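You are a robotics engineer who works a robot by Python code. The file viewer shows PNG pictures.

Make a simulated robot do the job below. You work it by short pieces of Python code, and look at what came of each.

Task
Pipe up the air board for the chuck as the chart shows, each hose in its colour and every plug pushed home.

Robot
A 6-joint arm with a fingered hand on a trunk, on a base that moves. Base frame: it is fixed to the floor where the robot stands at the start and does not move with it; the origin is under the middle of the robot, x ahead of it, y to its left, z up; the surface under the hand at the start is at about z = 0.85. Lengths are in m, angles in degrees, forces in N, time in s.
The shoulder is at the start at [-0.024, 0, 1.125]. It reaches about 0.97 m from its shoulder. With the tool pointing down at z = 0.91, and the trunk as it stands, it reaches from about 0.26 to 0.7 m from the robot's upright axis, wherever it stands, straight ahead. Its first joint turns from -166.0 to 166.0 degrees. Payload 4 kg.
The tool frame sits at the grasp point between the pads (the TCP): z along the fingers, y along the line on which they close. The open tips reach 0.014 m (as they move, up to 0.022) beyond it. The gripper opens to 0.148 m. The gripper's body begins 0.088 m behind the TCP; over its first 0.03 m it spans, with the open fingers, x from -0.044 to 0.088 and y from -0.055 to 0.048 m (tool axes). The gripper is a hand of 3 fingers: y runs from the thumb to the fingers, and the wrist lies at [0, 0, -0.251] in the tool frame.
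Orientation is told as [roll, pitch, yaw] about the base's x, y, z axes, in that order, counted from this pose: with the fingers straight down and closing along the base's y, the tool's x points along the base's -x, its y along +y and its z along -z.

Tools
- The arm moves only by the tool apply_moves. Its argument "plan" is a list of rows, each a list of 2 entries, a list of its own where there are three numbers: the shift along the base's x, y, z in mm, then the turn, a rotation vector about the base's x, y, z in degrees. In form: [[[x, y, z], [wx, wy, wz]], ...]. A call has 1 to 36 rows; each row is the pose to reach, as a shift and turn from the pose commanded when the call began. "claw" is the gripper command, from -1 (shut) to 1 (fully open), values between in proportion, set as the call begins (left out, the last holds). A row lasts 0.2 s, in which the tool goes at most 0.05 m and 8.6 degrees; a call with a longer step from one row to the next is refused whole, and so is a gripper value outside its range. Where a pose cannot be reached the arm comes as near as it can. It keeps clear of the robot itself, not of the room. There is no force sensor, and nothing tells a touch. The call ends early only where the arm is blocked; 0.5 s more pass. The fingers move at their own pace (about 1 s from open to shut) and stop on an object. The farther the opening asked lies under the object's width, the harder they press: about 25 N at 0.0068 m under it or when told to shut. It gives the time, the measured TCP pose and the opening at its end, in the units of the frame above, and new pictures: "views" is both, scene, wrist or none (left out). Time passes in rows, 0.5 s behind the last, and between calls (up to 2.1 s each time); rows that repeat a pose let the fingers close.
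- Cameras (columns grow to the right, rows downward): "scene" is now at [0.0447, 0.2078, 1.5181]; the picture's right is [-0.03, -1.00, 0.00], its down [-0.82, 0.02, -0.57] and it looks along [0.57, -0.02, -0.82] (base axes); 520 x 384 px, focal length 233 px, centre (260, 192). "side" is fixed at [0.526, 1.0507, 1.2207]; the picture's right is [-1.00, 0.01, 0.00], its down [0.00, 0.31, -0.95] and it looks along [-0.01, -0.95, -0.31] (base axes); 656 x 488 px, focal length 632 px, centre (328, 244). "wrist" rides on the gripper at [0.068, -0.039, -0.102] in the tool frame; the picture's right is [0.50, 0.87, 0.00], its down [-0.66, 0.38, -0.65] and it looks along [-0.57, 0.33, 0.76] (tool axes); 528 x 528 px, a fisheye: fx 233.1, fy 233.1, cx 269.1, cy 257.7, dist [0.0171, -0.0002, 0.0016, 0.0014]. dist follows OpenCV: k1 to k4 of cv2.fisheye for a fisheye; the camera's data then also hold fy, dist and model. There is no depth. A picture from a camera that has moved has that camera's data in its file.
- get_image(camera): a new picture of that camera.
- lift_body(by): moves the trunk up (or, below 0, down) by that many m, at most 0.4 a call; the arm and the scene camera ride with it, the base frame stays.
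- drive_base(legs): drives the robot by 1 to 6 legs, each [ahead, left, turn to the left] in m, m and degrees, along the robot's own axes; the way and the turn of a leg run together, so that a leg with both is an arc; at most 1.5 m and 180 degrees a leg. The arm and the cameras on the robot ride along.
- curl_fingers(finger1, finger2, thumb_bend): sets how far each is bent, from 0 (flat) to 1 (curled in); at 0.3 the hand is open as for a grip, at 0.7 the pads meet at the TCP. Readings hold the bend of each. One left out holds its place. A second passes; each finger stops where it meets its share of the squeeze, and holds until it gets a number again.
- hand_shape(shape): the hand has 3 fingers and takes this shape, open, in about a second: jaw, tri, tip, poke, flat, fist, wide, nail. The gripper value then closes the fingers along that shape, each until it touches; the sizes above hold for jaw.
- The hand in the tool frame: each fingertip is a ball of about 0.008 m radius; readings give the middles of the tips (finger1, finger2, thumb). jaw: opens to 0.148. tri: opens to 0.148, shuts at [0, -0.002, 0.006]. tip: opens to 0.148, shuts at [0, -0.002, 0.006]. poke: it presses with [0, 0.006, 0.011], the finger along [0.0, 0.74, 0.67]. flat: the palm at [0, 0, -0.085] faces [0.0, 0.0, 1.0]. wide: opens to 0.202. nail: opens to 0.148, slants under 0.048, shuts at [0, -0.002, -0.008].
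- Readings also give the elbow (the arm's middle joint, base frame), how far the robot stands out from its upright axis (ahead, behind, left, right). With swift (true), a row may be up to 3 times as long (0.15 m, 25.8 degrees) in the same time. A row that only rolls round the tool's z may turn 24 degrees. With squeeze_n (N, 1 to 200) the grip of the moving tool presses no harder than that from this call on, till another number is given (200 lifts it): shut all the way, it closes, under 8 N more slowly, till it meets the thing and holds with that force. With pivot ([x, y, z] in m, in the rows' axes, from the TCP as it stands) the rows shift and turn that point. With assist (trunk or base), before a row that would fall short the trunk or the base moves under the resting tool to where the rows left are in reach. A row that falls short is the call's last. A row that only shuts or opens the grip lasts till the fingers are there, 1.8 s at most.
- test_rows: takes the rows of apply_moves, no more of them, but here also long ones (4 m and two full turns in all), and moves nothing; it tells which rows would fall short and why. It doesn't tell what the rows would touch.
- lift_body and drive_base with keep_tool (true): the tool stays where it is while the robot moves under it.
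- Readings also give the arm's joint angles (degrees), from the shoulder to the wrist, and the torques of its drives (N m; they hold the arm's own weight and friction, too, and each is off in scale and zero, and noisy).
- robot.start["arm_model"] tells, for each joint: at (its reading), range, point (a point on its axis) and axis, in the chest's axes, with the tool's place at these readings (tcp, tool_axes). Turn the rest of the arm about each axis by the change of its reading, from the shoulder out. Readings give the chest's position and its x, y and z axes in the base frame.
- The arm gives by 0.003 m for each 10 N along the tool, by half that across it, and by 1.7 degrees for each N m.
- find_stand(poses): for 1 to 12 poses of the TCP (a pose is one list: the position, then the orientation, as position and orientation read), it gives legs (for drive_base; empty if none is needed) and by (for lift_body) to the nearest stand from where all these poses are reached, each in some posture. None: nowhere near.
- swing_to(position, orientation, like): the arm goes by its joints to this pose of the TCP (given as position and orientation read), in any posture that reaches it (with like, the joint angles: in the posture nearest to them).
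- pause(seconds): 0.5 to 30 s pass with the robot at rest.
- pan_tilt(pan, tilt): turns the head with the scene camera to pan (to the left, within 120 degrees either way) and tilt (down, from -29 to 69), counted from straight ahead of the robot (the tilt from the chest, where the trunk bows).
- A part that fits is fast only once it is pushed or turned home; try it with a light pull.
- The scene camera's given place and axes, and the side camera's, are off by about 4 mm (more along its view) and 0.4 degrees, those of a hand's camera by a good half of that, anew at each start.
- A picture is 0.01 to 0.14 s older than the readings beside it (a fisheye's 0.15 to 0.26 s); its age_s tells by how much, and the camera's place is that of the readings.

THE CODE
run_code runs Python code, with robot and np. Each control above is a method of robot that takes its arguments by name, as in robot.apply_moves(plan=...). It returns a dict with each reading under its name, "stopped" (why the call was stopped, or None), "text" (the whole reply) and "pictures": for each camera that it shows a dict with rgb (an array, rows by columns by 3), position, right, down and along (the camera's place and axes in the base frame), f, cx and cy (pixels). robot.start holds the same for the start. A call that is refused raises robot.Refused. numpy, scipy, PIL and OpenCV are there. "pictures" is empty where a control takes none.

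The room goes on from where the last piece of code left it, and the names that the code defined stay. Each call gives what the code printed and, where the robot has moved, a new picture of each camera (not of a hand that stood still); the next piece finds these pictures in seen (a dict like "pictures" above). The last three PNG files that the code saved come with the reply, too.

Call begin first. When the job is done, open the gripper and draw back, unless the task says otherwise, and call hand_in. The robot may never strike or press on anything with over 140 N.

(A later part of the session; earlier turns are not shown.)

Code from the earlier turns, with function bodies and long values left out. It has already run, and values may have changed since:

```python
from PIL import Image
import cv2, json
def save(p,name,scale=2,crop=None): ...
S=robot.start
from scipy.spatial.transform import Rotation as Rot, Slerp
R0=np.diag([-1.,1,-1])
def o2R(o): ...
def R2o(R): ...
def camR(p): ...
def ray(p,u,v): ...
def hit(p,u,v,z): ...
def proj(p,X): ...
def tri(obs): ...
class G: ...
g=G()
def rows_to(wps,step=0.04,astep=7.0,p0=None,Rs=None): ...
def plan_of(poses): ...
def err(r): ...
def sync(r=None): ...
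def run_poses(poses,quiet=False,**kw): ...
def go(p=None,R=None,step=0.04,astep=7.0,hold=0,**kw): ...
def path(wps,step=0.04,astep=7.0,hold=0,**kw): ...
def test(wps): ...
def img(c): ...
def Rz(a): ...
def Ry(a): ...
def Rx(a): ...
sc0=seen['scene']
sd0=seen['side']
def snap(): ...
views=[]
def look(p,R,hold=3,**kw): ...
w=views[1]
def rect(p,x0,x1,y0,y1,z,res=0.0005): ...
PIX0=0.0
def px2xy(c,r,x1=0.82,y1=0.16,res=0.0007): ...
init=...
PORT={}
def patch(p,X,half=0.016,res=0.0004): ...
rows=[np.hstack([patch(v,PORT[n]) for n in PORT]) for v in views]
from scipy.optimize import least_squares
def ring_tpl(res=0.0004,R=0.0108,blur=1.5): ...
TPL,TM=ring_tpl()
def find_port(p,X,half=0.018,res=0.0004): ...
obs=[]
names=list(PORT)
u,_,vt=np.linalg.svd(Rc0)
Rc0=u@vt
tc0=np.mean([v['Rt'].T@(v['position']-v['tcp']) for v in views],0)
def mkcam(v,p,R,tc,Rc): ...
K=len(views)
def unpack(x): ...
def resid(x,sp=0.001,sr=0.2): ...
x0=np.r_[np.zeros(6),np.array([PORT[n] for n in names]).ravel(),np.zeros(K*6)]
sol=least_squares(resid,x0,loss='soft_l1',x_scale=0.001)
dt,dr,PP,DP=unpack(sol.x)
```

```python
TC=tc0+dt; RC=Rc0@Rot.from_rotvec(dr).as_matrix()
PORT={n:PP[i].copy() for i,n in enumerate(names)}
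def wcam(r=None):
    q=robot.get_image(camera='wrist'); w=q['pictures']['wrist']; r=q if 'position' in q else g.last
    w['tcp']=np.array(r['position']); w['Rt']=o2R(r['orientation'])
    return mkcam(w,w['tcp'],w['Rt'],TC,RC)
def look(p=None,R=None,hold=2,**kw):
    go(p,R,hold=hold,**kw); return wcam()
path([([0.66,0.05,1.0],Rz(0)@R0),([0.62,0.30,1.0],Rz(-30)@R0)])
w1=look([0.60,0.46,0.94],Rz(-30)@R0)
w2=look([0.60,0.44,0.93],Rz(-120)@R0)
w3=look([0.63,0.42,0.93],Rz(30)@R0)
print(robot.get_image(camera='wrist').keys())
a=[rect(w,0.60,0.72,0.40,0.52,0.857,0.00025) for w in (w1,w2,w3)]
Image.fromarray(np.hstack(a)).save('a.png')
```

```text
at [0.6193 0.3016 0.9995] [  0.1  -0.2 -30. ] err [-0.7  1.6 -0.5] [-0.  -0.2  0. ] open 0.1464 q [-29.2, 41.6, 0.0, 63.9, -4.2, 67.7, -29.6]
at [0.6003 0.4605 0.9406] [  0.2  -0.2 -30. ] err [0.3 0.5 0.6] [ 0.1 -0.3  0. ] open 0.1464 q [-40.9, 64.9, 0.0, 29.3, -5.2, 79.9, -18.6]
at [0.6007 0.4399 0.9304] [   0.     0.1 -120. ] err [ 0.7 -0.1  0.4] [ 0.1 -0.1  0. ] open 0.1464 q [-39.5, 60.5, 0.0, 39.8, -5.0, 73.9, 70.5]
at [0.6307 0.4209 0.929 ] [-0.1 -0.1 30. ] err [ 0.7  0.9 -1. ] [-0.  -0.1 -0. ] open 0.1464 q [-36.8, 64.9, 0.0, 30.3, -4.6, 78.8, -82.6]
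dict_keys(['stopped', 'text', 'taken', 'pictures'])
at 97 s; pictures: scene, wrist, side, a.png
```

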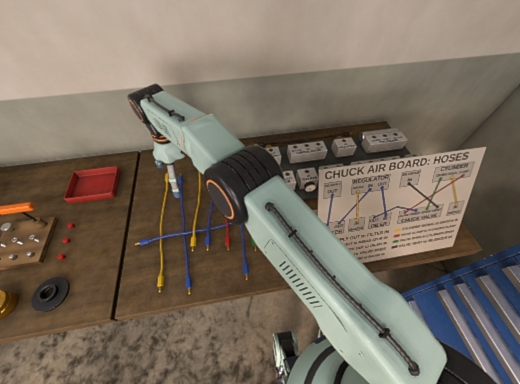

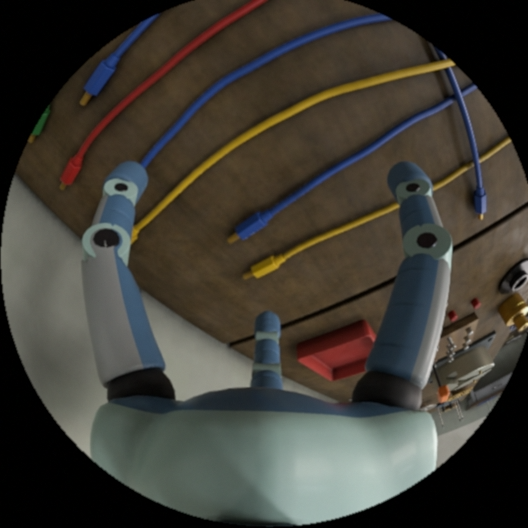

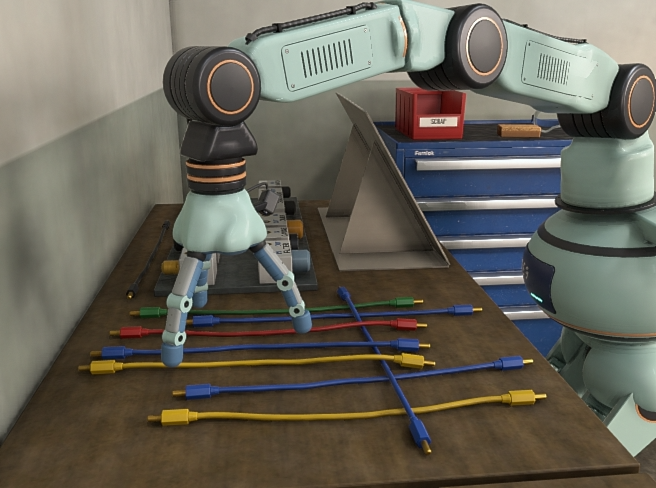

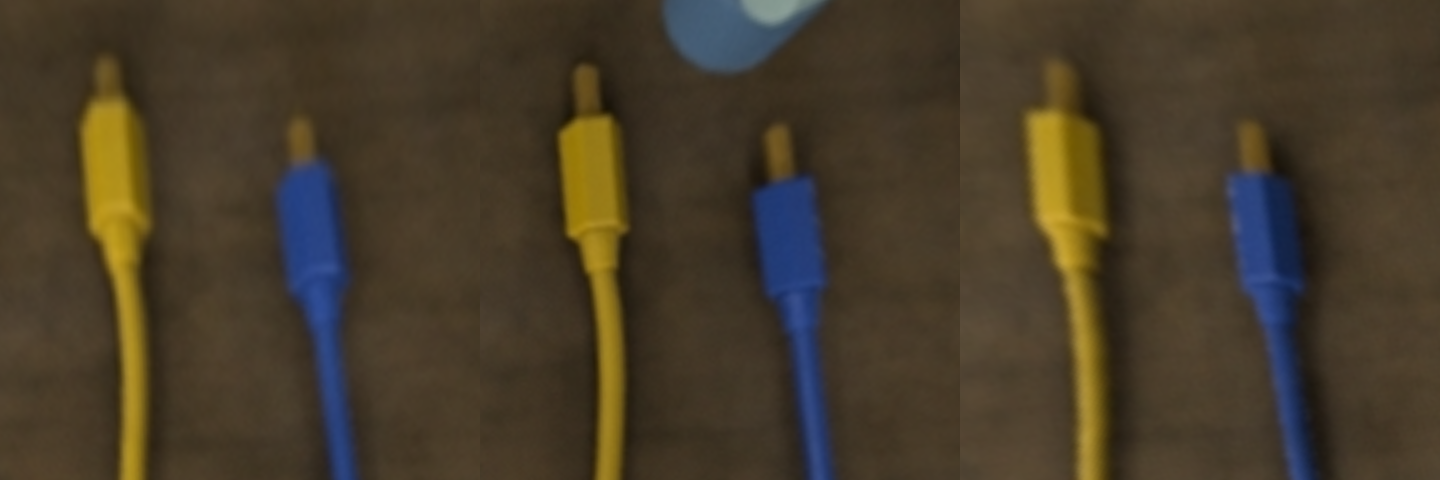

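```python
def unit(v): v=np.array(v,float); return v/np.linalg.norm(v)
def tdir(phi): return np.array([np.cos(np.radians(phi)),np.sin(np.radians(phi)),0.])
ZT=np.array([0,0,1.])
def frame(a,b):
    a=unit(a); b=unit(b-a*(a@b)); return np.array([a,b,np.cross(a,b)]).T
def grasp_pose(C,d,a,phi=210,up=(0,0,1),r=0.0173):
    # C: pinch point on plug axis, d: tip direction, a: angle tool z to plug
    b=tdir(phi); ar=np.radians(a)
    t=np.cos(ar)*ZT-np.sin(ar)*b; u=-np.cos(ar)*b-np.sin(ar)*ZT
    R=frame(d,np.array(up,float))@frame(t,u).T
    return np.array(C)-R@(0.5*r*b+0.006*ZT),R
def bend_of(r): return 0.3+(0.082-r)/0.185
def settle(p,R=None,n=3,tol=0.0006,**kw):
    p=np.array(p,float); R=g.R if R is None else R
    for i in range(n):
        e=p-np.array(g.last['position'])
        if np.linalg.norm(e)<tol: break
        go(g.p+e,R,hold=1,quiet=True,**kw)
    e=(np.array(g.last['position'])-p)*1000; print('settled',e.round(1),'cmd off',((g.p-p)*1000).round(1))
def curl(f1=None,f2=None,th=None,quiet=False):
    kw={k:float(v) for k,v in dict(finger1=f1,finger2=f2,thumb_bend=th).items() if v is not None}
    r=robot.curl_fingers(**kw); g.last=r
    if not quiet: print('bend',r['bend'],'tips',np.array(r['fingertips']).round(4).tolist(),r['stopped'])
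    return r
def zoom(p,X,half,size=480):
    u,v=proj(p,X); 
    M=np.array([[2*half/size,0,u-half],[0,2*half/size,v-half]],np.float32)
    return cv2.warpAffine(p['rgb'],M,(size,size),flags=cv2.INTER_CUBIC|cv2.WARP_INVERSE_MAP)
def show(X=None,hs=60,hw=110,name='a.png'):
    X=np.array(g.last['position']) if X is None else X
    w=wcam(); s=img('side'); g.w=w; g.s=s
    Image.fromarray(np.hstack([zoom(w,X,hw,600),zoom(s,X,hs,600)])).save(name)
d=unit([205,14,0]); C=np.array([0.6763,0.4915,0.859])-0.003*d
pg,Rg=grasp_pose(C,d,40)
print(pg,R2o(Rg))
go([0.60,0.42,0.98],Rz(-30)@R0)
print(test([([0.60,0.45,0.98],Rz(-120)@R0),(pg+[0,0,0.08],Rg),(pg,Rg)]))
path([([0.60,0.45,0.98],Rz(-120)@R0),(pg+[0,0,0.10],Rg)])
curl(0.45,bend_of(0.024),bend_of(0.024))
go(pg+[0,0,0.022],Rg,hold=2); settle(pg+[0,0,0.022])
show()
```

```text
[0.6743 0.4914 0.8695] [  30.7897   41.5608 -134.1631]
at [0.6004 0.4193 0.9789] [ -0.1  -0.1 -30. ] err [ 0.4 -0.7 -1.1] [-0.1 -0.  -0. ] open 0.1464 q [-38.6, 54.2, 0.0, 44.2, -5.0, 75.8, -20.5]
every row is in reach
fingertips at the last pose, as now bent (base frame): [[0.732, 0.495, 0.928], [0.658, 0.419, 0.834], [0.648, 0.56, 0.834]]
at [0.6753 0.4902 0.9704] [  30.5   41.4 -134.2] err [ 1.  -1.2  0.9] [0.  0.3 0.2] open 0.1464 q [-48.3, 52.1, 0.0, 67.4, -73.5, 38.0, 156.9]
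bend [0.42, 0.58, 0.61] tips [[0.0516, 0.0301, 0.0067], [-0.0252, 0.0147, 0.0077], [-0.0003, -0.0341, 0.01]] None
at [0.6737 0.4921 0.8915] [  30.6   41.6 -134.2] err [-0.6  0.7  0. ] [0.1 0.1 0.1] open 0.0554 q [-47.8, 59.8, 0.0, 65.8, -81.6, 36.3, 166.6]
settled [1.2 1.8 2. ] cmd off [0.6 0.8 0.9]
at 108 s; pictures: scene, wrist, side, a.png
```

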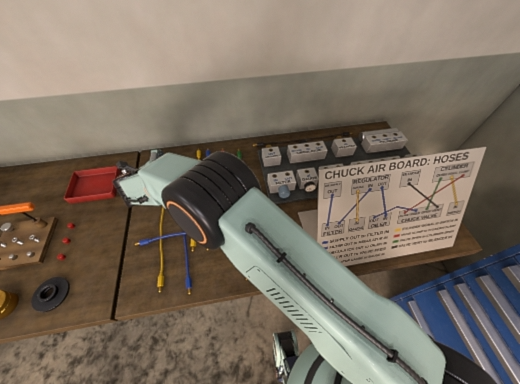

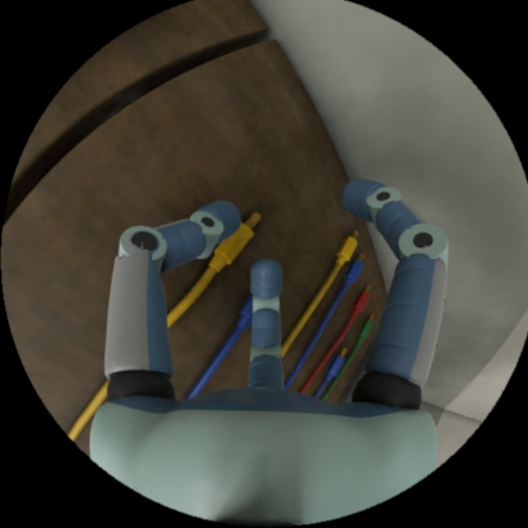

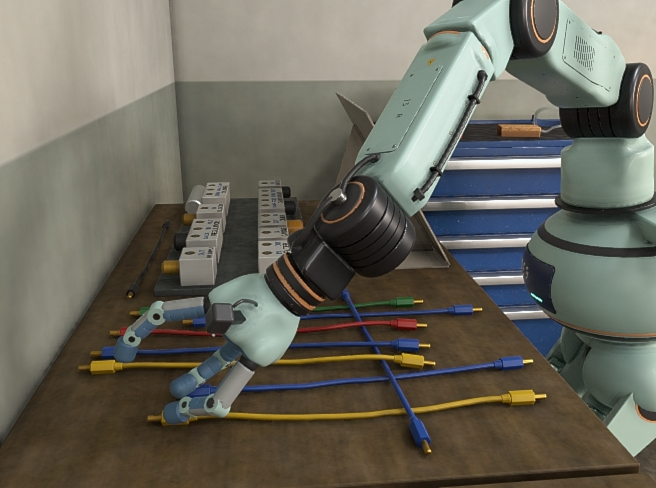

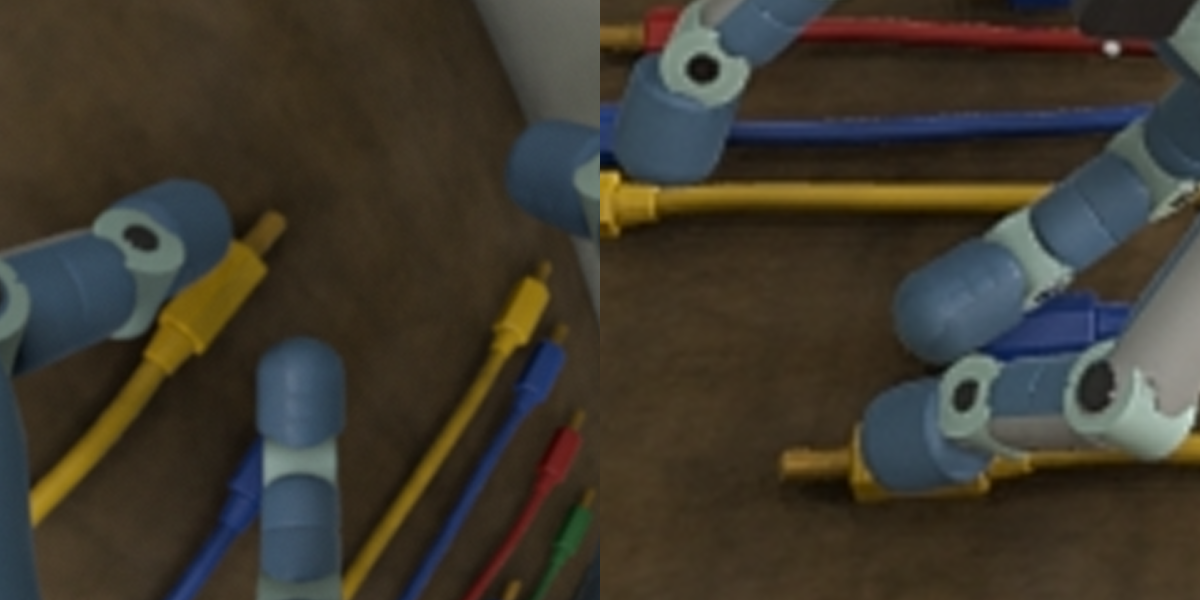

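```python
def tips(r=None):
    r=r or g.last; return np.array(r['position'])+np.array(r['fingertips'])@o2R(r['orientation']).T
print(g.last['bend'],g.last['fingertips']); print(tips())
curl(0.45,bend_of(0.024),bend_of(0.024)); print(tips())
```

```text
[0.45, 0.61, 0.61] [[0.0471, 0.0267, 0.0059], [-0.0217, 0.0129, 0.0063], [0.0005, -0.0255, 0.0055]]
[[0.7148 0.4964 0.9311]
 [0.6739 0.471  0.88  ]
 [0.6702 0.5152 0.8805]]
bend [0.45, 0.61, 0.61] tips [[0.0471, 0.0267, 0.0059], [-0.0217, 0.0129, 0.0063], [0.0005, -0.0255, 0.0055]] None
[[0.7146 0.4964 0.9308]
 [0.6737 0.471  0.8797]
 [0.67   0.5152 0.8802]]
at 109 s; pictures: scene, wrist, side
```

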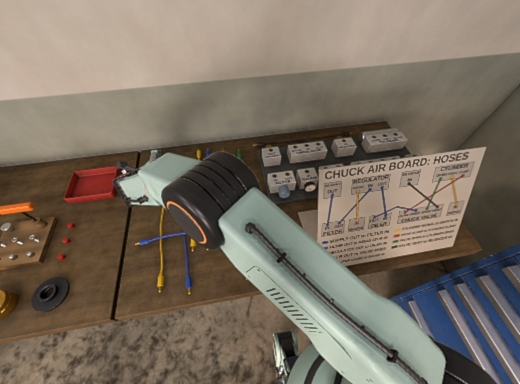

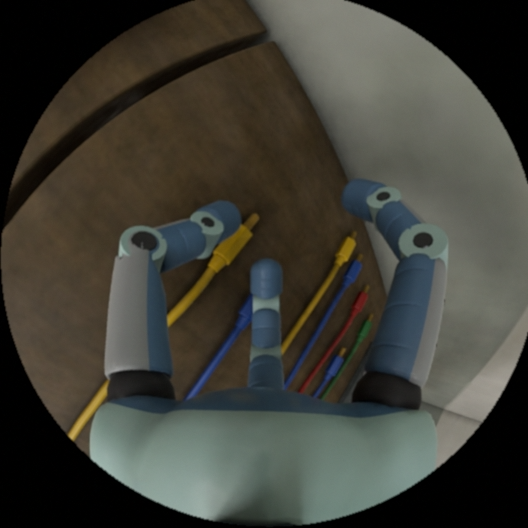

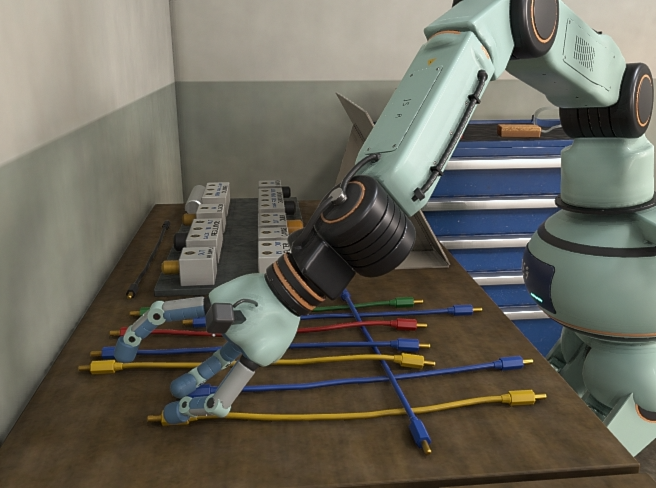

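```python
curl(None,0.63,0.63)
go(pg+[0,0,0.010],Rg,hold=1,step=0.01); print(tips())
go(pg+[0,0,0.002],Rg,hold=1,step=0.005,squeeze_n=20); print(tips(),g.last['joint torques'])
show(name='a.png')
curl(None,0.70,0.70); print(tips(),g.last['joint torques'])
r=robot.pause(seconds=0.5); g.last=r; print(r['fingertips'],r['bend'])
show(name='b.png')
```

```text
bend [0.45, 0.63, 0.63] tips [[0.0471, 0.0267, 0.0059], [-0.0178, 0.0102, 0.0061], [0.0002, -0.0207, 0.006]] None
at [0.6731 0.4904 0.8795] [  30.5   41.4 -134.1] err [-1.2 -1.   0. ] [0.  0.3 0.3] open 0.0527 q [-47.7, 60.9, 0.0, 65.7, -83.0, 36.1, 168.2]
[[0.7125 0.4937 0.917 ]
 [0.6724 0.4726 0.8677]
 [0.6698 0.5082 0.8679]]
at [0.6748 0.4927 0.8716] [  30.6   41.5 -134.3] err [0.5 1.3 0.1] [ 0.1  0.1 -0. ] open 0.0527 q [-47.5, 62.1, 0.0, 64.6, -83.3, 35.9, 168.4]
[[0.7141 0.4958 0.9092]
 [0.674  0.4749 0.8598]
 [0.6716 0.5106 0.86  ]] [-2.31, -26.56, 0.46, -6.17, -0.39, 0.24, 0.07]
bend [0.45, 0.67, 0.69] tips [[0.0471, 0.0267, 0.0059], [-0.0089, 0.0077, 0.0089], [-0.0005, -0.0068, 0.0055]] None
[[0.7141 0.4958 0.9088]
 [0.6799 0.4818 0.8626]
 [0.6761 0.4983 0.8648]] [-2.14, -26.2, 0.33, -6.77, -0.34, 0.25, 0.06]
[[0.0471, 0.0267, 0.0059], [-0.0089, 0.0077, 0.0089], [0.0, -0.0083, 0.0056]] [0.45, 0.67, 0.69]
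at 113 s; pictures: scene, wrist, side, a.png, b.png
```

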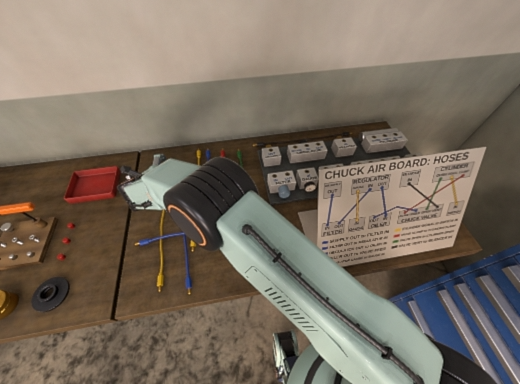

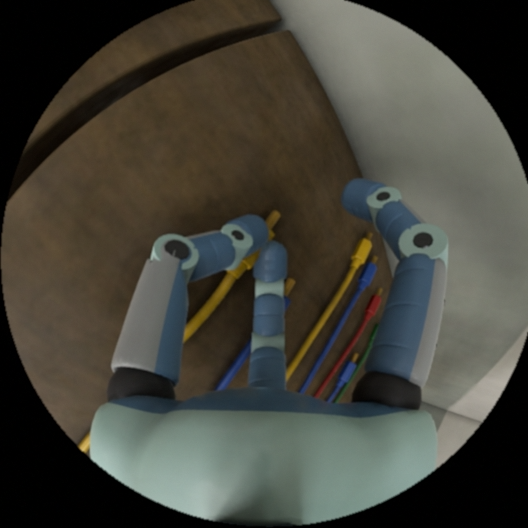

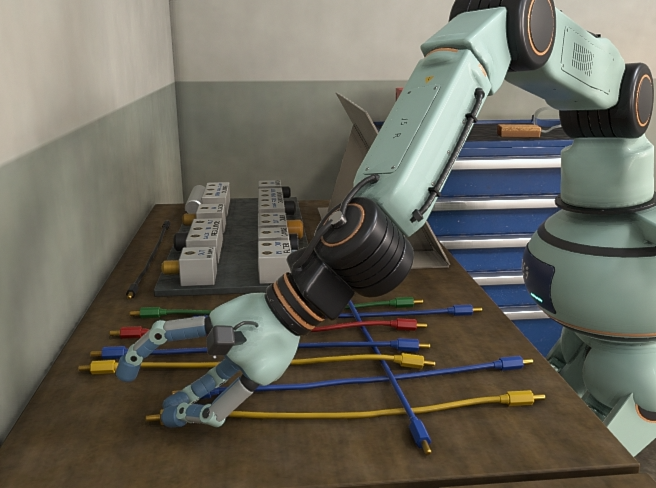

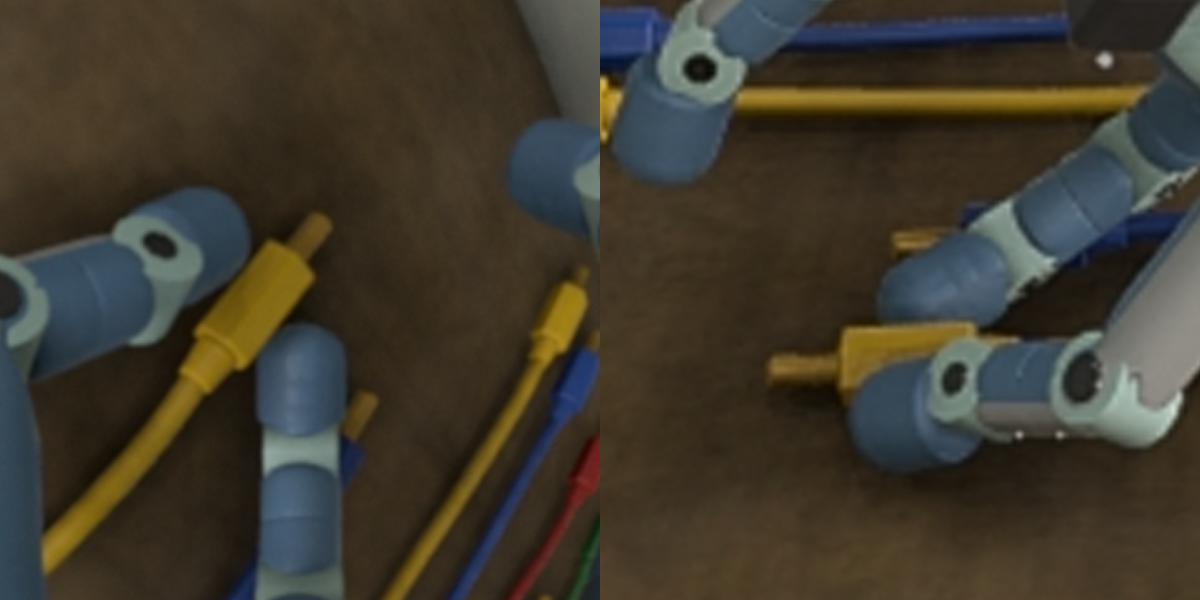

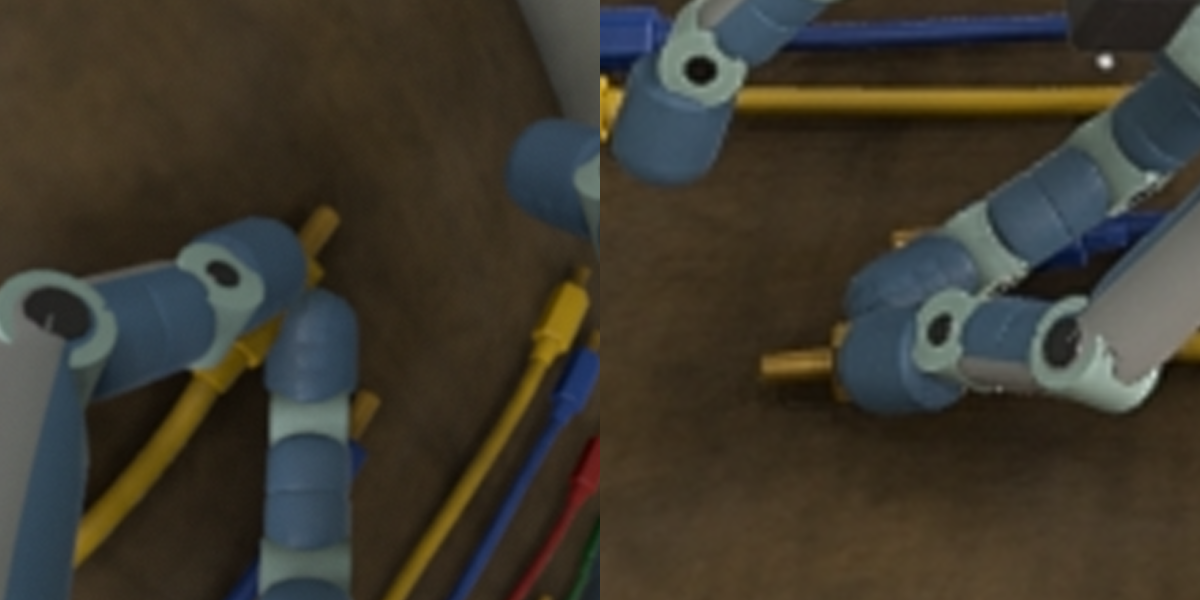

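```python
go(pg+[0,0,0.026],Rg,hold=1,step=0.006); print(tips(),g.last['fingertips'],g.last['bend'])
show(name='a.png',hs=50,hw=80)
```

```text
at [0.6764 0.4899 0.8959] [  30.6   41.4 -134.1] err [ 2.1 -1.5  0.4] [-0.   0.2  0.2] open 0.0436 q [-47.7, 59.5, 0.0, 65.9, -81.4, 36.2, 166.2]
[[0.7157 0.4931 0.9334]
 [0.6815 0.4791 0.8872]
 [0.6775 0.4972 0.8891]] [[0.0471, 0.0267, 0.0059], [-0.0089, 0.0077, 0.0089], [0.0, -0.0083, 0.0056]] [0.45, 0.67, 0.69]
at 114 s; pictures: scene, wrist, side, a.png
```

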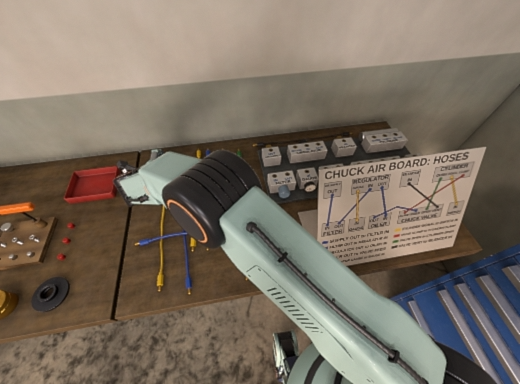

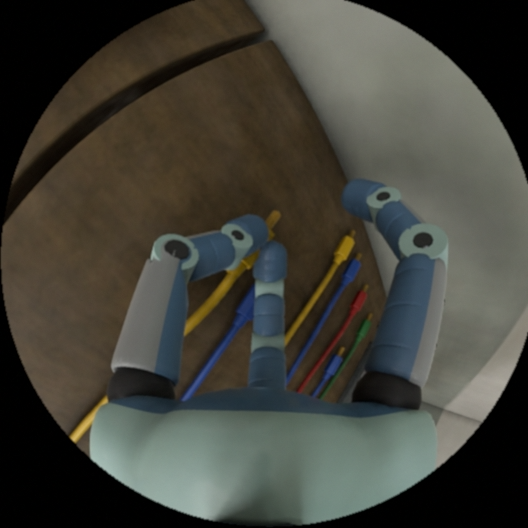

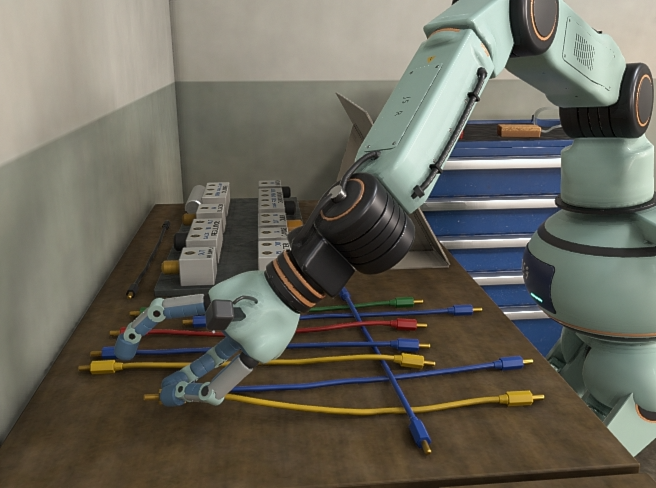

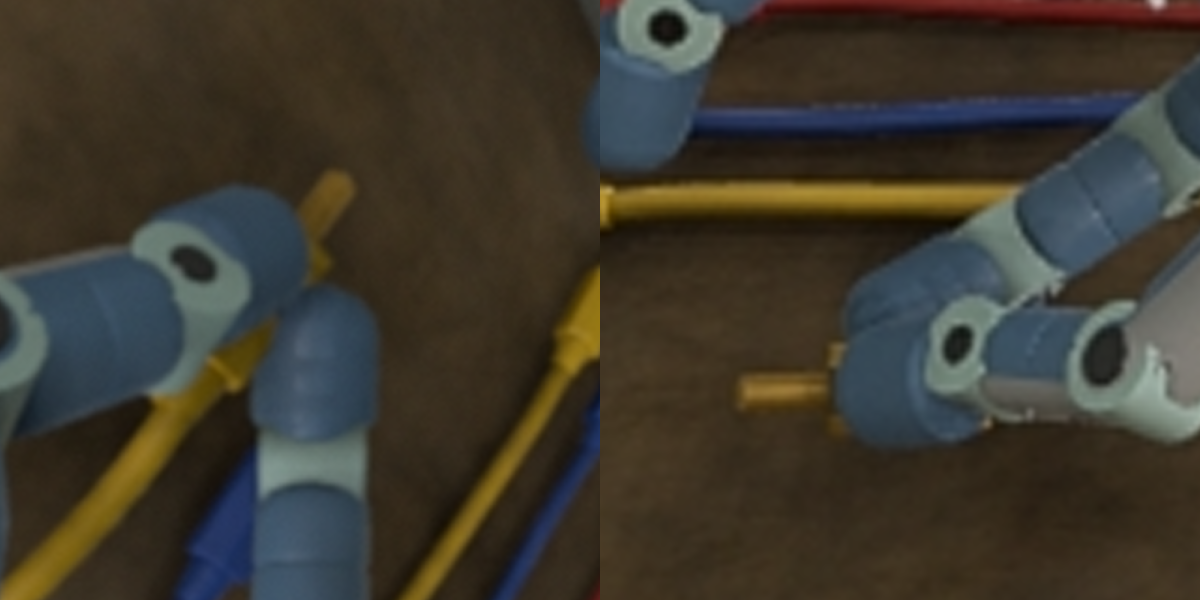

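```python
ims=[]
def sidesnap(crop=(60,100,560,480)): 
    s=img('side'); ims.append(np.array(Image.fromarray(s['rgb']).crop(crop)))
go(pg+[-0.02,0,0.08],Rg,step=0.02,hold=1); sidesnap()
go(pg+[-0.06,0,0.12],Ry(30)@Rg,step=0.02,hold=1); sidesnap()
go(pg+[-0.10,0,0.13],Ry(60)@Rg,step=0.02,hold=1); sidesnap()
print(g.last['fingertips'])
Image.fromarray(np.hstack(ims)).save('b.png')
show(name='a.png',hs=80,hw=110)
```

```text
at [0.6545 0.4912 0.9496] [  30.6   41.5 -134.2] err [ 0.2 -0.2  0.1] [0.1 0.1 0.1] open 0.0436 q [-49.5, 52.1, 0.0, 71.5, -78.4, 38.0, 163.8]
at [0.6151 0.4921 0.9893] [   8.5   18.4 -145.9] err [ 0.8  0.7 -0.2] [ 0.1 -0.  -0.3] open 0.0436 q [-46.3, 51.7, 0.0, 51.3, -20.9, 56.7, 111.6]
at [0.5909 0.4914 0.9951] [  -1.9    2.5 -147.5] err [16.6  0.  -4.4] [ -0.  -11.2   0. ] open 0.0432 q [-43.2, 69.3, 0.0, 11.7, -3.7, 90.6, 100.1]
[[0.0471, 0.0267, 0.0059], [-0.0089, 0.0077, 0.0089], [-0.0003, -0.0067, 0.0048]]
at 118 s; pictures: scene, wrist, side, b.png, a.png
```

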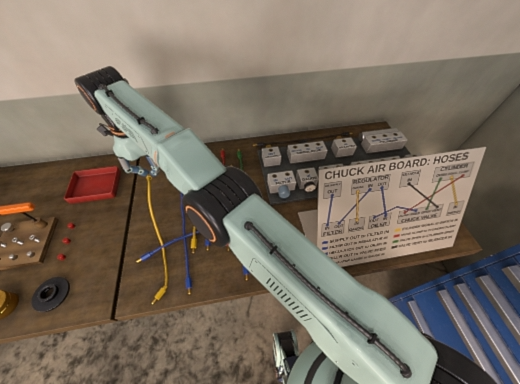

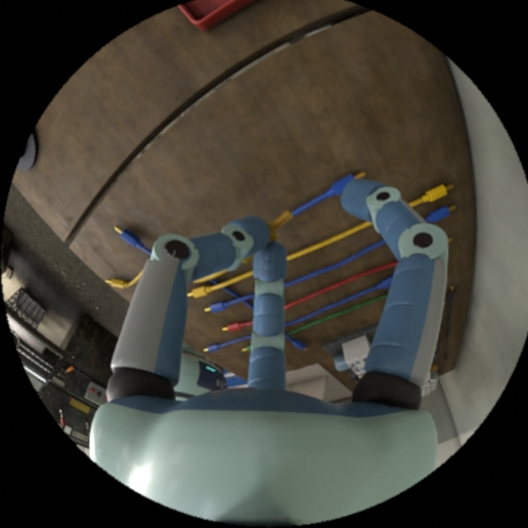

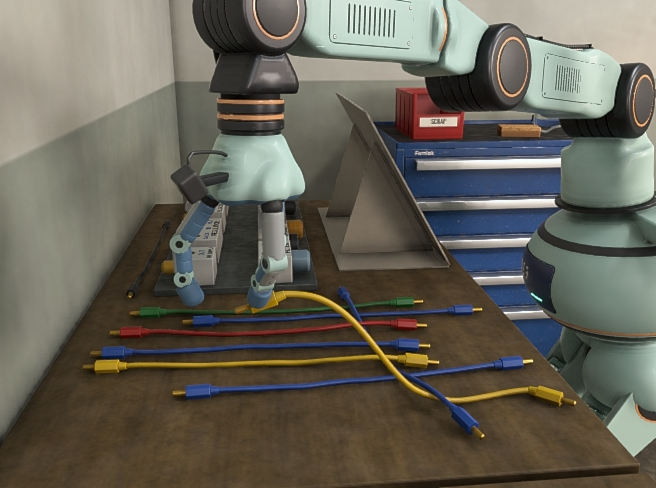

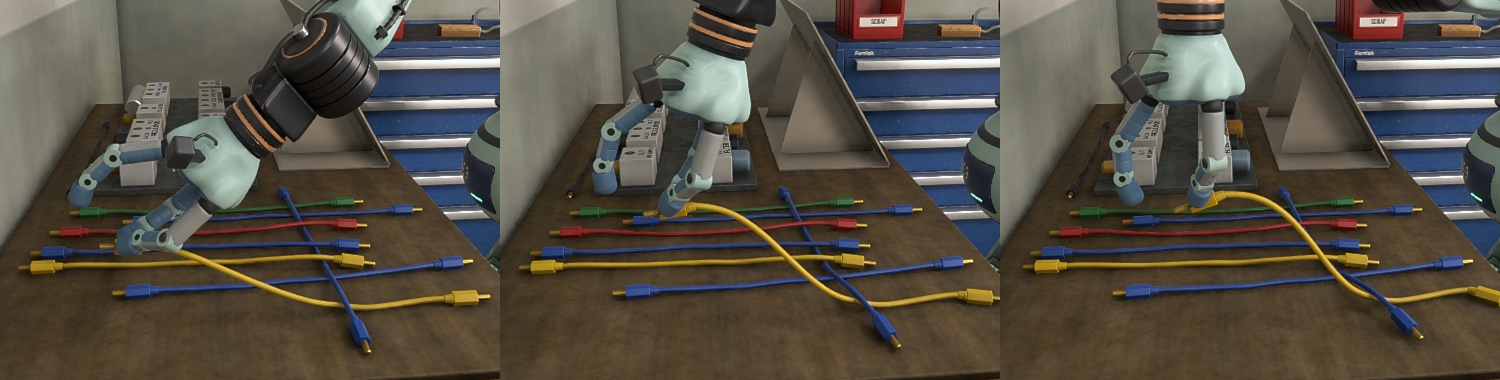

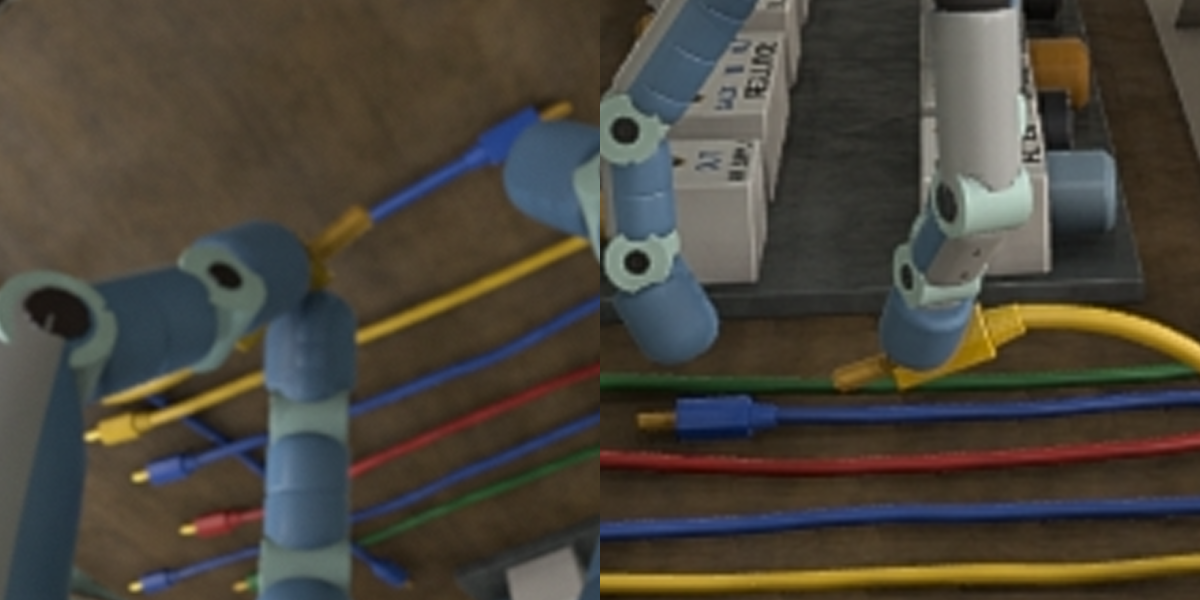

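```python
sync()
def check(poses):
    # test reach of a list of poses, thinning to <=36 rows
    idx=np.unique(np.linspace(0,len(poses)-1,min(len(poses),30)).round().astype(int))
    t=robot.test_rows(plan=plan_of([poses[i] for i in idx]))['text']
    return t.startswith('every row is in reach'),t
def go(p=None,R=None,step=0.04,astep=7.0,hold=0,chk=True,**kw):
    return path([(p,R)],step,astep,hold,chk,**kw)
def path(wps,step=0.04,astep=7.0,hold=0,chk=True,**kw):
    ps=rows_to(wps,step,astep)
    if chk:
        ok,t=check(ps)
        if not ok: print(t); raise RuntimeError('out of reach')
    return run_poses(ps+[ps[-1]]*hold,**kw)
go(pg+[-0.05,0,0.08],Ry(25)@Rg,step=0.02)
go(pg+[-0.005,0,0.03],Ry(10)@Rg,step=0.015)
go(pg+[0,0,0.004],Ry(5)@Rg,step=0.006,hold=1)
show(name='a.png')
curl(None,0.62,0.62)
go(pg+[-0.02,0,0.04],Rg,step=0.015,hold=1)
show(X=C,name='b.png')
```

```text
at [0.6222 0.4901 0.9505] [  11.7   22.5 -144.7] err [-2.1 -1.3  1. ] [ 0.  -0.1 -0.2] open 0.0431 q [-46.6, 52.5, 0.0, 57.7, -28.8, 47.8, 118.8]
at [0.6685 0.4904 0.8992] [  21.9   34.2 -139.4] err [-0.8 -1.  -0.3] [0.1 0.2 0.2] open 0.0431 q [-46.4, 58.2, 0.0, 61.2, -57.1, 35.9, 143.1]
at [0.6751 0.489  0.8755] [  26.    38.  -137.4] err [ 0.8 -2.4  2. ] [ 0.1  0.1 -0.2] open 0.0431 q [-46.7, 61.0, 0.0, 62.9, -71.7, 34.5, 157.4]
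bend [0.45, 0.62, 0.62] tips [[0.0471, 0.0267, 0.0059], [-0.0192, 0.012, 0.0061], [0.0005, -0.0219, 0.005]] None
at [0.6533 0.4887 0.9087] [  31.    41.7 -134. ] err [-1.  -2.7 -0.8] [-0.  -0.2  0. ] open 0.0536 q [-49.2, 55.7, 0.0, 71.8, -84.1, 37.4, 170.4]
at 125 s; pictures: scene, wrist, side, a.png, b.png
```

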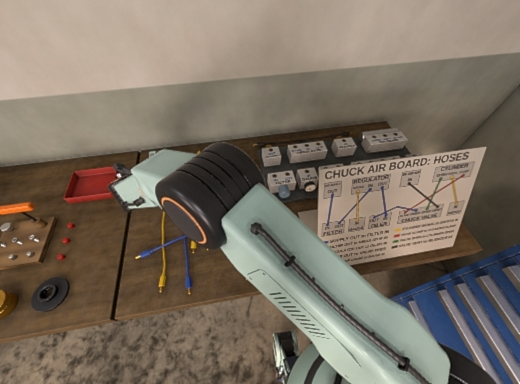

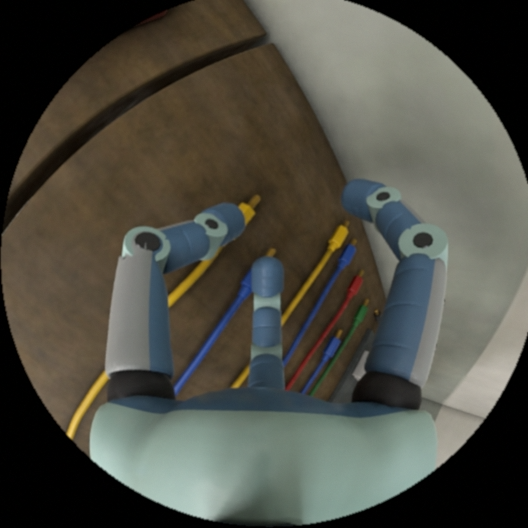

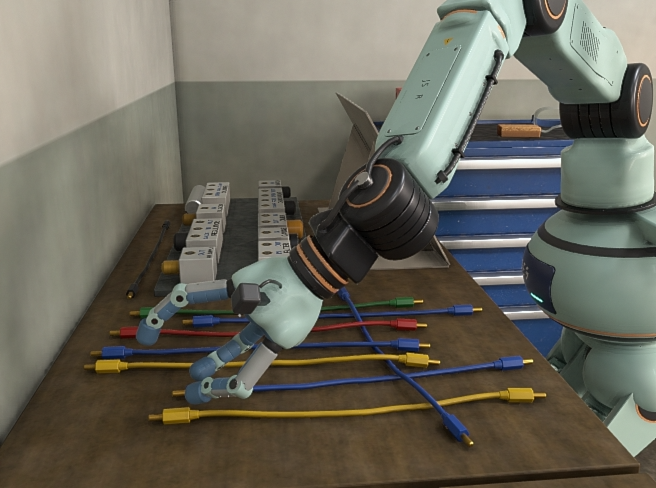

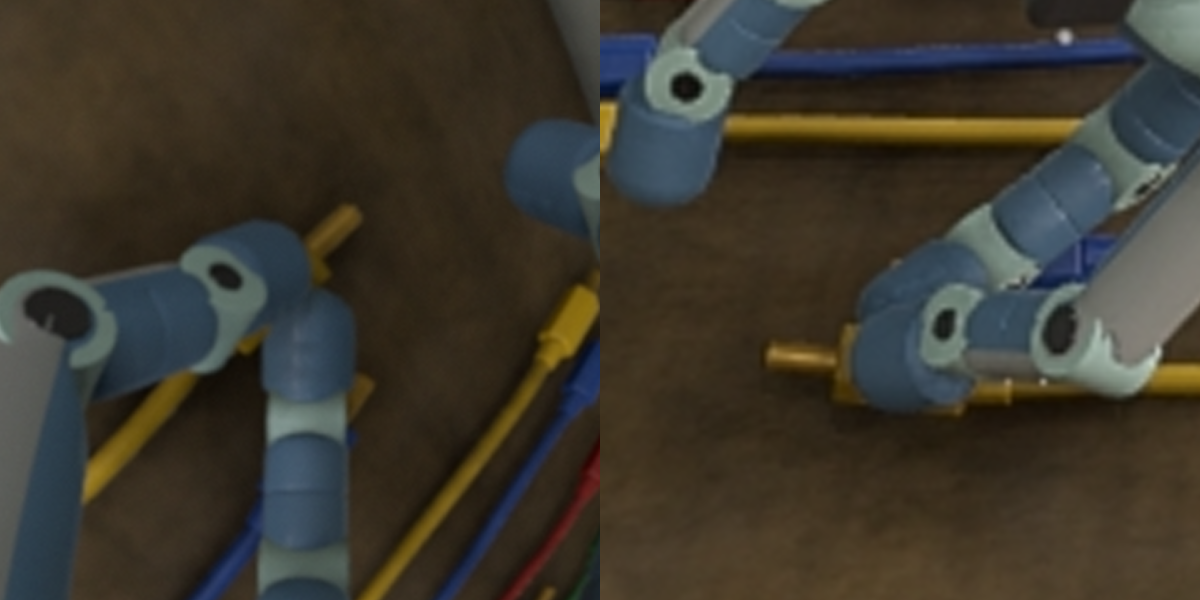

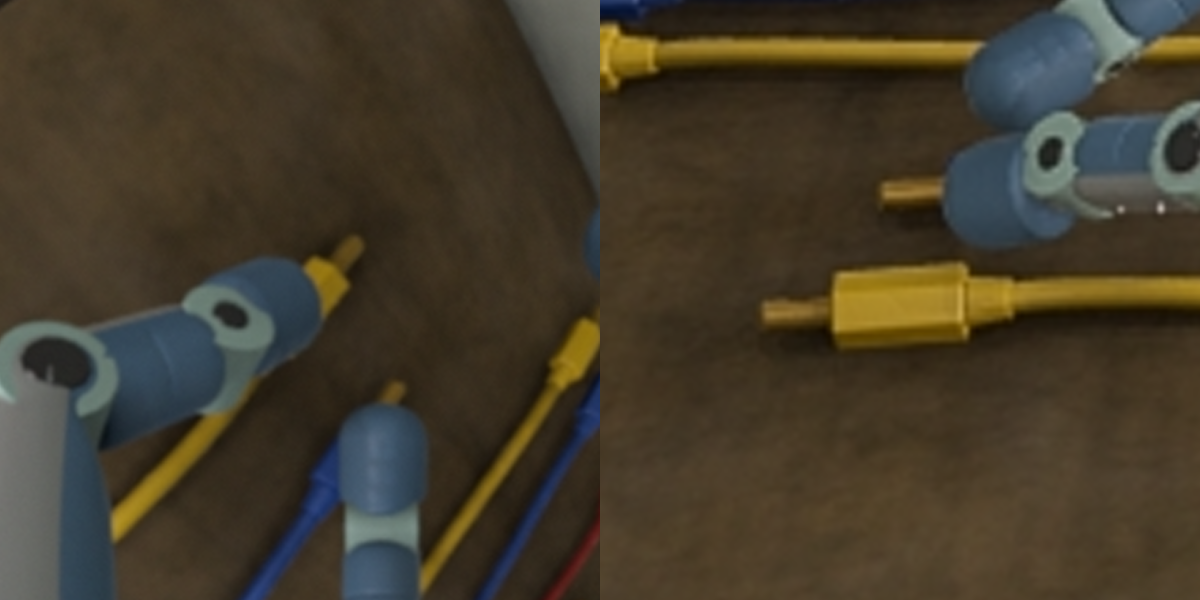

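```python
from scipy.spatial import ConvexHull
from scipy.ndimage import map_coordinates
DIM=dict(Lb=0.028,Rb=0.008,Lp=0.014,Rp=0.0028,Lc=0.010,Rc=0.0045)
COL=dict(yellow=(170,135,20),blue=(35,55,130),red=(140,30,25),green=(35,90,35),black=(25,25,25),pin=(125,88,30))
def plug_parts(D=None,hexa=True):
    D=D or DIM
    def ring(r,x,n,ph=0): a=np.arange(n)*2*np.pi/n+ph; return np.stack([np.full(n,x),r*np.cos(a),r*np.sin(a)],-1)
    nb=6 if hexa else 24; rb=D['Rb'] if hexa else D['Rb']*0.955
    return [np.vstack([ring(rb,0,nb),ring(rb,-D['Lb'],nb)]),
            np.vstack([ring(D['Rp'],0,16),ring(D['Rp'],D['Lp']-0.0007,16),ring(D['Rp']-0.0007,D['Lp'],16)]),
            np.vstack([ring(D['Rc']*1.08,-D['Lb'],16),ring(D['Rc']*0.92,-D['Lb']-D['Lc'],16)])]
def mkpose(F,d,up=(0,0,1)):
    d=unit(d); up=np.array(up,float)
    if abs(d@unit(up))>0.95: up=np.array([1.,0,0])
    y=unit(np.cross(up,d)); return np.array(F,float),np.array([d,y,np.cross(d,y)]).T
def contour(cam,F,R,D=None,hexa=True,spacing=1.0):
    parts=plug_parts(D,hexa); hulls=[]; out=[]
    for V in parts:
        uv=proj(cam,F+V@R.T); h=ConvexHull(uv); hulls.append((uv,h))
    dist=[np.linalg.norm(F+R@V.mean(0)-cam['position']) for V in parts]
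    for k,(V,(uv,h)) in enumerate(zip(parts,hulls)):
        vs=h.vertices
        for i,j in zip(vs,np.roll(vs,-1)):
            e=uv[j]-uv[i]; L=np.linalg.norm(e)
            if L<1e-6: continue
            nrm=np.array([e[1],-e[0]])/L; m=max(1,int(round(L/spacing)))
            for s in (np.arange(m)+0.5)/m:
                q=uv[i]+s*e
                if any(kk!=k and np.max(hh.equations[:,:2]@q+hh.equations[:,2])<1.0 for kk,(_,hh) in enumerate(hulls)): continue
                if k==2 and V[i,0]<-D_(D)['Lb']-0.002 and V[j,0]<-D_(D)['Lb']-0.002: continue
                out.append((k,i,j,s,q,nrm,L/m))
    return out
def D_(D): return D or DIM
def chroma(c): c=np.asarray(c,float)+4; return c/np.linalg.norm(c,axis=-1,keepdims=True)
def measure(cam,cs,color,rng=3.0,ctol=0.17):
    im=cam['rgb'].astype(np.float32); ts=np.arange(-rng-2,rng+2.01,0.25); res=[]
    if not cs: return res
    Q=np.array([c[4] for c in cs])[:,None,:]+ts[None,:,None]*np.array([c[5] for c in cs])[:,None,:]
    pr=np.stack([map_coordinates(im[...,ch],[Q[...,1],Q[...,0]],order=1,mode='nearest') for ch in range(3)],-1)
    for c,p in zip(cs,pr):
        ref=COL['pin'] if c[0]==1 else COL[color]
        dv=p[8:]-p[:-8]; tt=ts[4:-4]; W=np.array([[1,1,1],[2.2,-2.2,0],[1.2,1.2,-2.4]])/np.array([[2.4],[1.4],[1.7]])
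        gm=np.linalg.norm(dv@W.T,axis=1)
        cin=np.linalg.norm(chroma(p[:-8])-chroma(ref),axis=1); cout=np.linalg.norm(chroma(p[8:])-chroma(ref),axis=1)
        if color=='black' and c[0]!=1: ok=(cin<0.2)&(p[:-8].sum(1)<p[8:].sum(1))&(p[:-8].mean(1)<55)
        else: ok=(cin<ctol)&(cout>cin-0.0)
        sc=gm*ok*np.exp(-0.5*(tt/(rng*1.2))**2); i=np.argmax(sc)
        if sc[i]<8: continue
        while 0<i<len(gm)-1 and max(gm[i-1],gm[i+1])>gm[i]: i+= 1 if gm[i+1]>gm[i-1] else -1
        if i in(0,len(gm)-1): continue
        off=tt[i]+0.25*0.5*(gm[i-1]-gm[i+1])/(gm[i-1]-2*gm[i]+gm[i+1]-1e-9)
        res.append((c,c[4]+off*c[5],min(1,gm[i]/30)*np.sqrt(c[6])))
    return res
def fit_plug(cams,F,R,color,rngs=(4,3,2,1.5,1.5),hexa=False,prior=None,dims=False,verbose=True):
    # prior(F,R)-> extra residuals
    D=dict(DIM); F=np.array(F,float); F0=F.copy(); Rin=R.copy(); keys=list(D)
    for rng in rngs:
        ms=[measure(c,contour(c,F,R,D,hexa),color,rng) for c in cams]
        def un(x):
            D2=dict(D)
            if dims:
                for i,k in enumerate(keys): D2[k]=D[k]+x[6+i]
            return F+x[:3],R@Rot.from_rotvec(x[3:6]/0.02).as_matrix(),D2
        def f(x):
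            F2,R2,D2=un(x); parts=plug_parts(D2,hexa); out=[]
            for c,m in zip(cams,ms):
                if not m: continue
                X=np.array([parts[a[0]][a[1]]*(1-a[3])+parts[a[0]][a[2]]*a[3] for a,_,_ in m])
                uv=proj(c,F2+X@R2.T); out.append(((uv-np.array([t for _,t,_ in m]))*np.array([a[5] for a,_,_ in m])).sum(1)*np.array([w for _,_,w in m])/0.4)
            out.append(x[:3]/0.01); out.append(x[3:6]/np.array([0.01 if hexa else 0.0001,0.01,0.01]))
            if dims: out.append(x[6:]/0.002)
            if prior: out.append(np.atleast_1d(prior(F2,R2)))
            return np.concatenate(out)
        s=least_squares(f,np.zeros(12 if dims else 6),loss='cauchy',x_scale=0.001,max_nfev=25)
        F,R,D=un(s.x)
    n=[len(m) for m in ms]; rr=f(s.x)[:sum(n)]
    if verbose: print('fit F',F,'d',R[:,0],'n',n,'med px',round(float(np.median(np.abs(rr)))*0.4,2) if sum(n) else None, {k:round(v*1000,2) for k,v in D.items()} if dims else '')
    return F,R
def overlay(cam,F,R,half=None,size=400,hexa=False,extra=None,gain=1.3):
    X=F-0.008*R[:,0]; c0=proj(cam,X)
    if half is None: half=max(22,0.045*cam['f']/np.linalg.norm(X-cam['position']))
    z=np.ascontiguousarray(np.clip(zoom(cam,X,half,size).astype(float)*gain,0,255).astype(np.uint8))
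    for c in contour(cam,F,R,None,hexa,spacing=1.5):
        q=(c[4]-c0+half)*size/(2*half); cv2.circle(z,(int(round(q[0])),int(round(q[1]))),1,(255,255,255),-1)
    for Xe in (extra if extra is not None else []):
        q=(proj(cam,Xe)-c0+half)*size/(2*half); cv2.drawMarker(z,(int(round(q[0])),int(round(q[1]))),(255,0,255),cv2.MARKER_CROSS,10,1)
    return z
def savecat(ims,name='a.png',n=None):
    n=n or len(ims); ims=list(ims)
    while len(ims)%n: ims.append(np.zeros_like(ims[0]))
    Image.fromarray(np.vstack([np.hstack(ims[i:i+n]) for i in range(0,len(ims),n)])).save(name)
F,R=mkpose(np.array([0.6763,0.4915,0.857])+0.014*d,d)
Fy,Ry_=fit_plug([w1,w2,w3],F,R,'yellow',hexa=True,dims=True)
F,R=mkpose([0.675,0.443,0.857],[1,0.1,0])
Fb,Rb_=fit_plug([w1,w2,w3],F,R,'blue',hexa=True,dims=True)
savecat([overlay(c,Fy,Ry_,hexa=True) for c in (w1,w2,w3)]+[overlay(c,Fb,Rb_,hexa=True) for c in (w1,w2,w3)],n=3)
```

```text
fit F [0.6871 0.4928 0.8583] d [0.997  0.0776 0.0063] n [76, 127, 97] med px 0.27 {'Lb': np.float64(25.73), 'Rb': np.float64(7.61), 'Lp': np.float64(14.73), 'Rp': np.float64(2.89), 'Lc': np.float64(8.24), 'Rc': np.float64(4.29)}
fit F [0.6728 0.4447 0.858 ] d [0.9909 0.1337 0.0167] n [74, 104, 92] med px 0.2 {'Lb': np.float64(24.85), 'Rb': np.float64(7.71), 'Lp': np.float64(14.48), 'Rp': np.float64(2.82), 'Lc': np.float64(2.61), 'Rc': np.float64(5.52)}
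at 125 s; pictures: a.png
```

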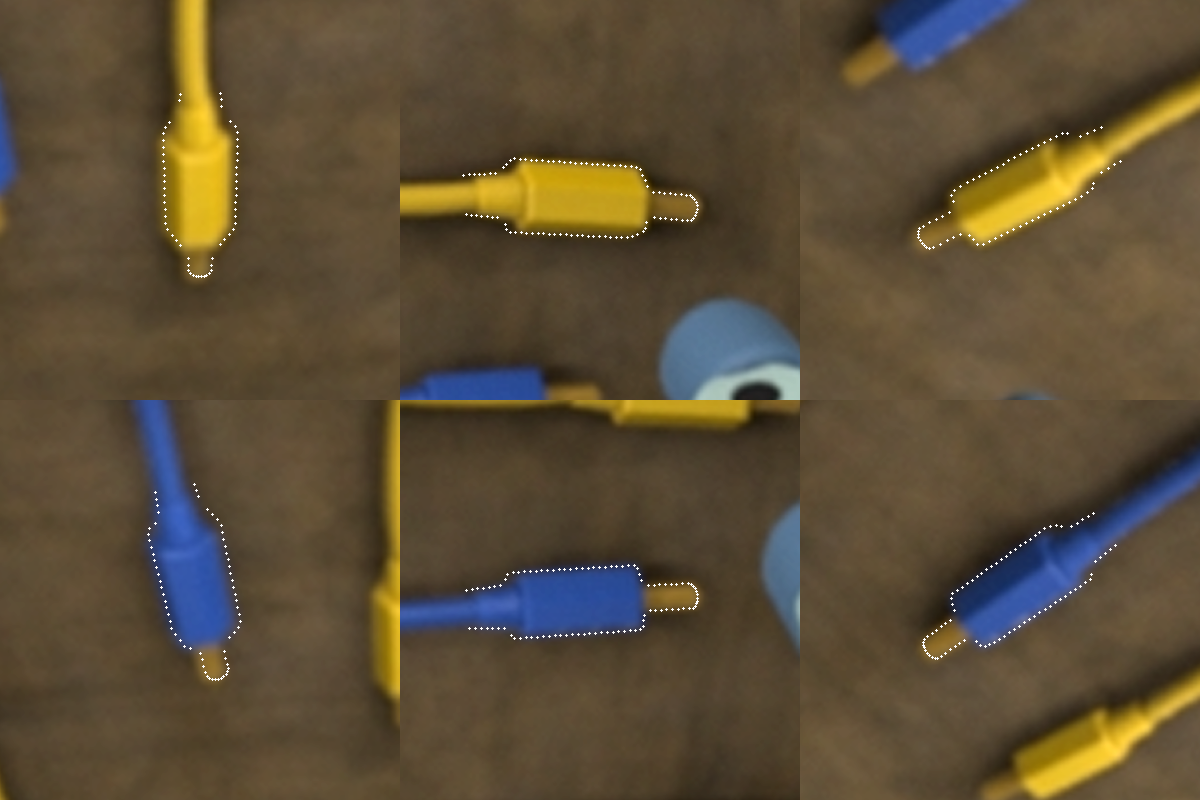

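```python
DIM.update(Lb=0.0258,Rb=0.0077,Lp=0.0146,Rp=0.00285,Lc=0.0085,Rc=0.0042)
Fy,Ry_=fit_plug([w1,w2,w3],Fy,Ry_,'yellow',hexa=True); Fb,Rb_=fit_plug([w1,w2,w3],Fb,Rb_,'blue',hexa=True)
sides=[sd0,S['pictures']['side']]
sdm=dict(sd0); sdm['rgb']=np.mean([s['rgb'] for s in sides],0).astype(np.uint8)
z=np.ascontiguousarray(cv2.resize(sdm['rgb'][170:270,170:310],None,fx=9,fy=9,interpolation=cv2.INTER_CUBIC))
for n,X in PORT.items():
    q=(proj(sdm,X)-[170,170]+0.5)*9-0.5; cv2.drawMarker(z,(int(q[0]),int(q[1])),(255,0,255),cv2.MARKER_CROSS,8,1)
Image.fromarray(z).save('a.png')
savecat([overlay(sdm,Fy,Ry_,hexa=True),overlay(sdm,Fb,Rb_,hexa=True)],'b.png')
```

```text
fit F [0.6872 0.4928 0.8584] d [0.997  0.0771 0.0066] n [77, 123, 96] med px 0.28 
fit F [0.6728 0.4447 0.858 ] d [0.9911 0.1327 0.008 ] n [87, 120, 106] med px 0.24
at 125 s; pictures: a.png, b.png
```

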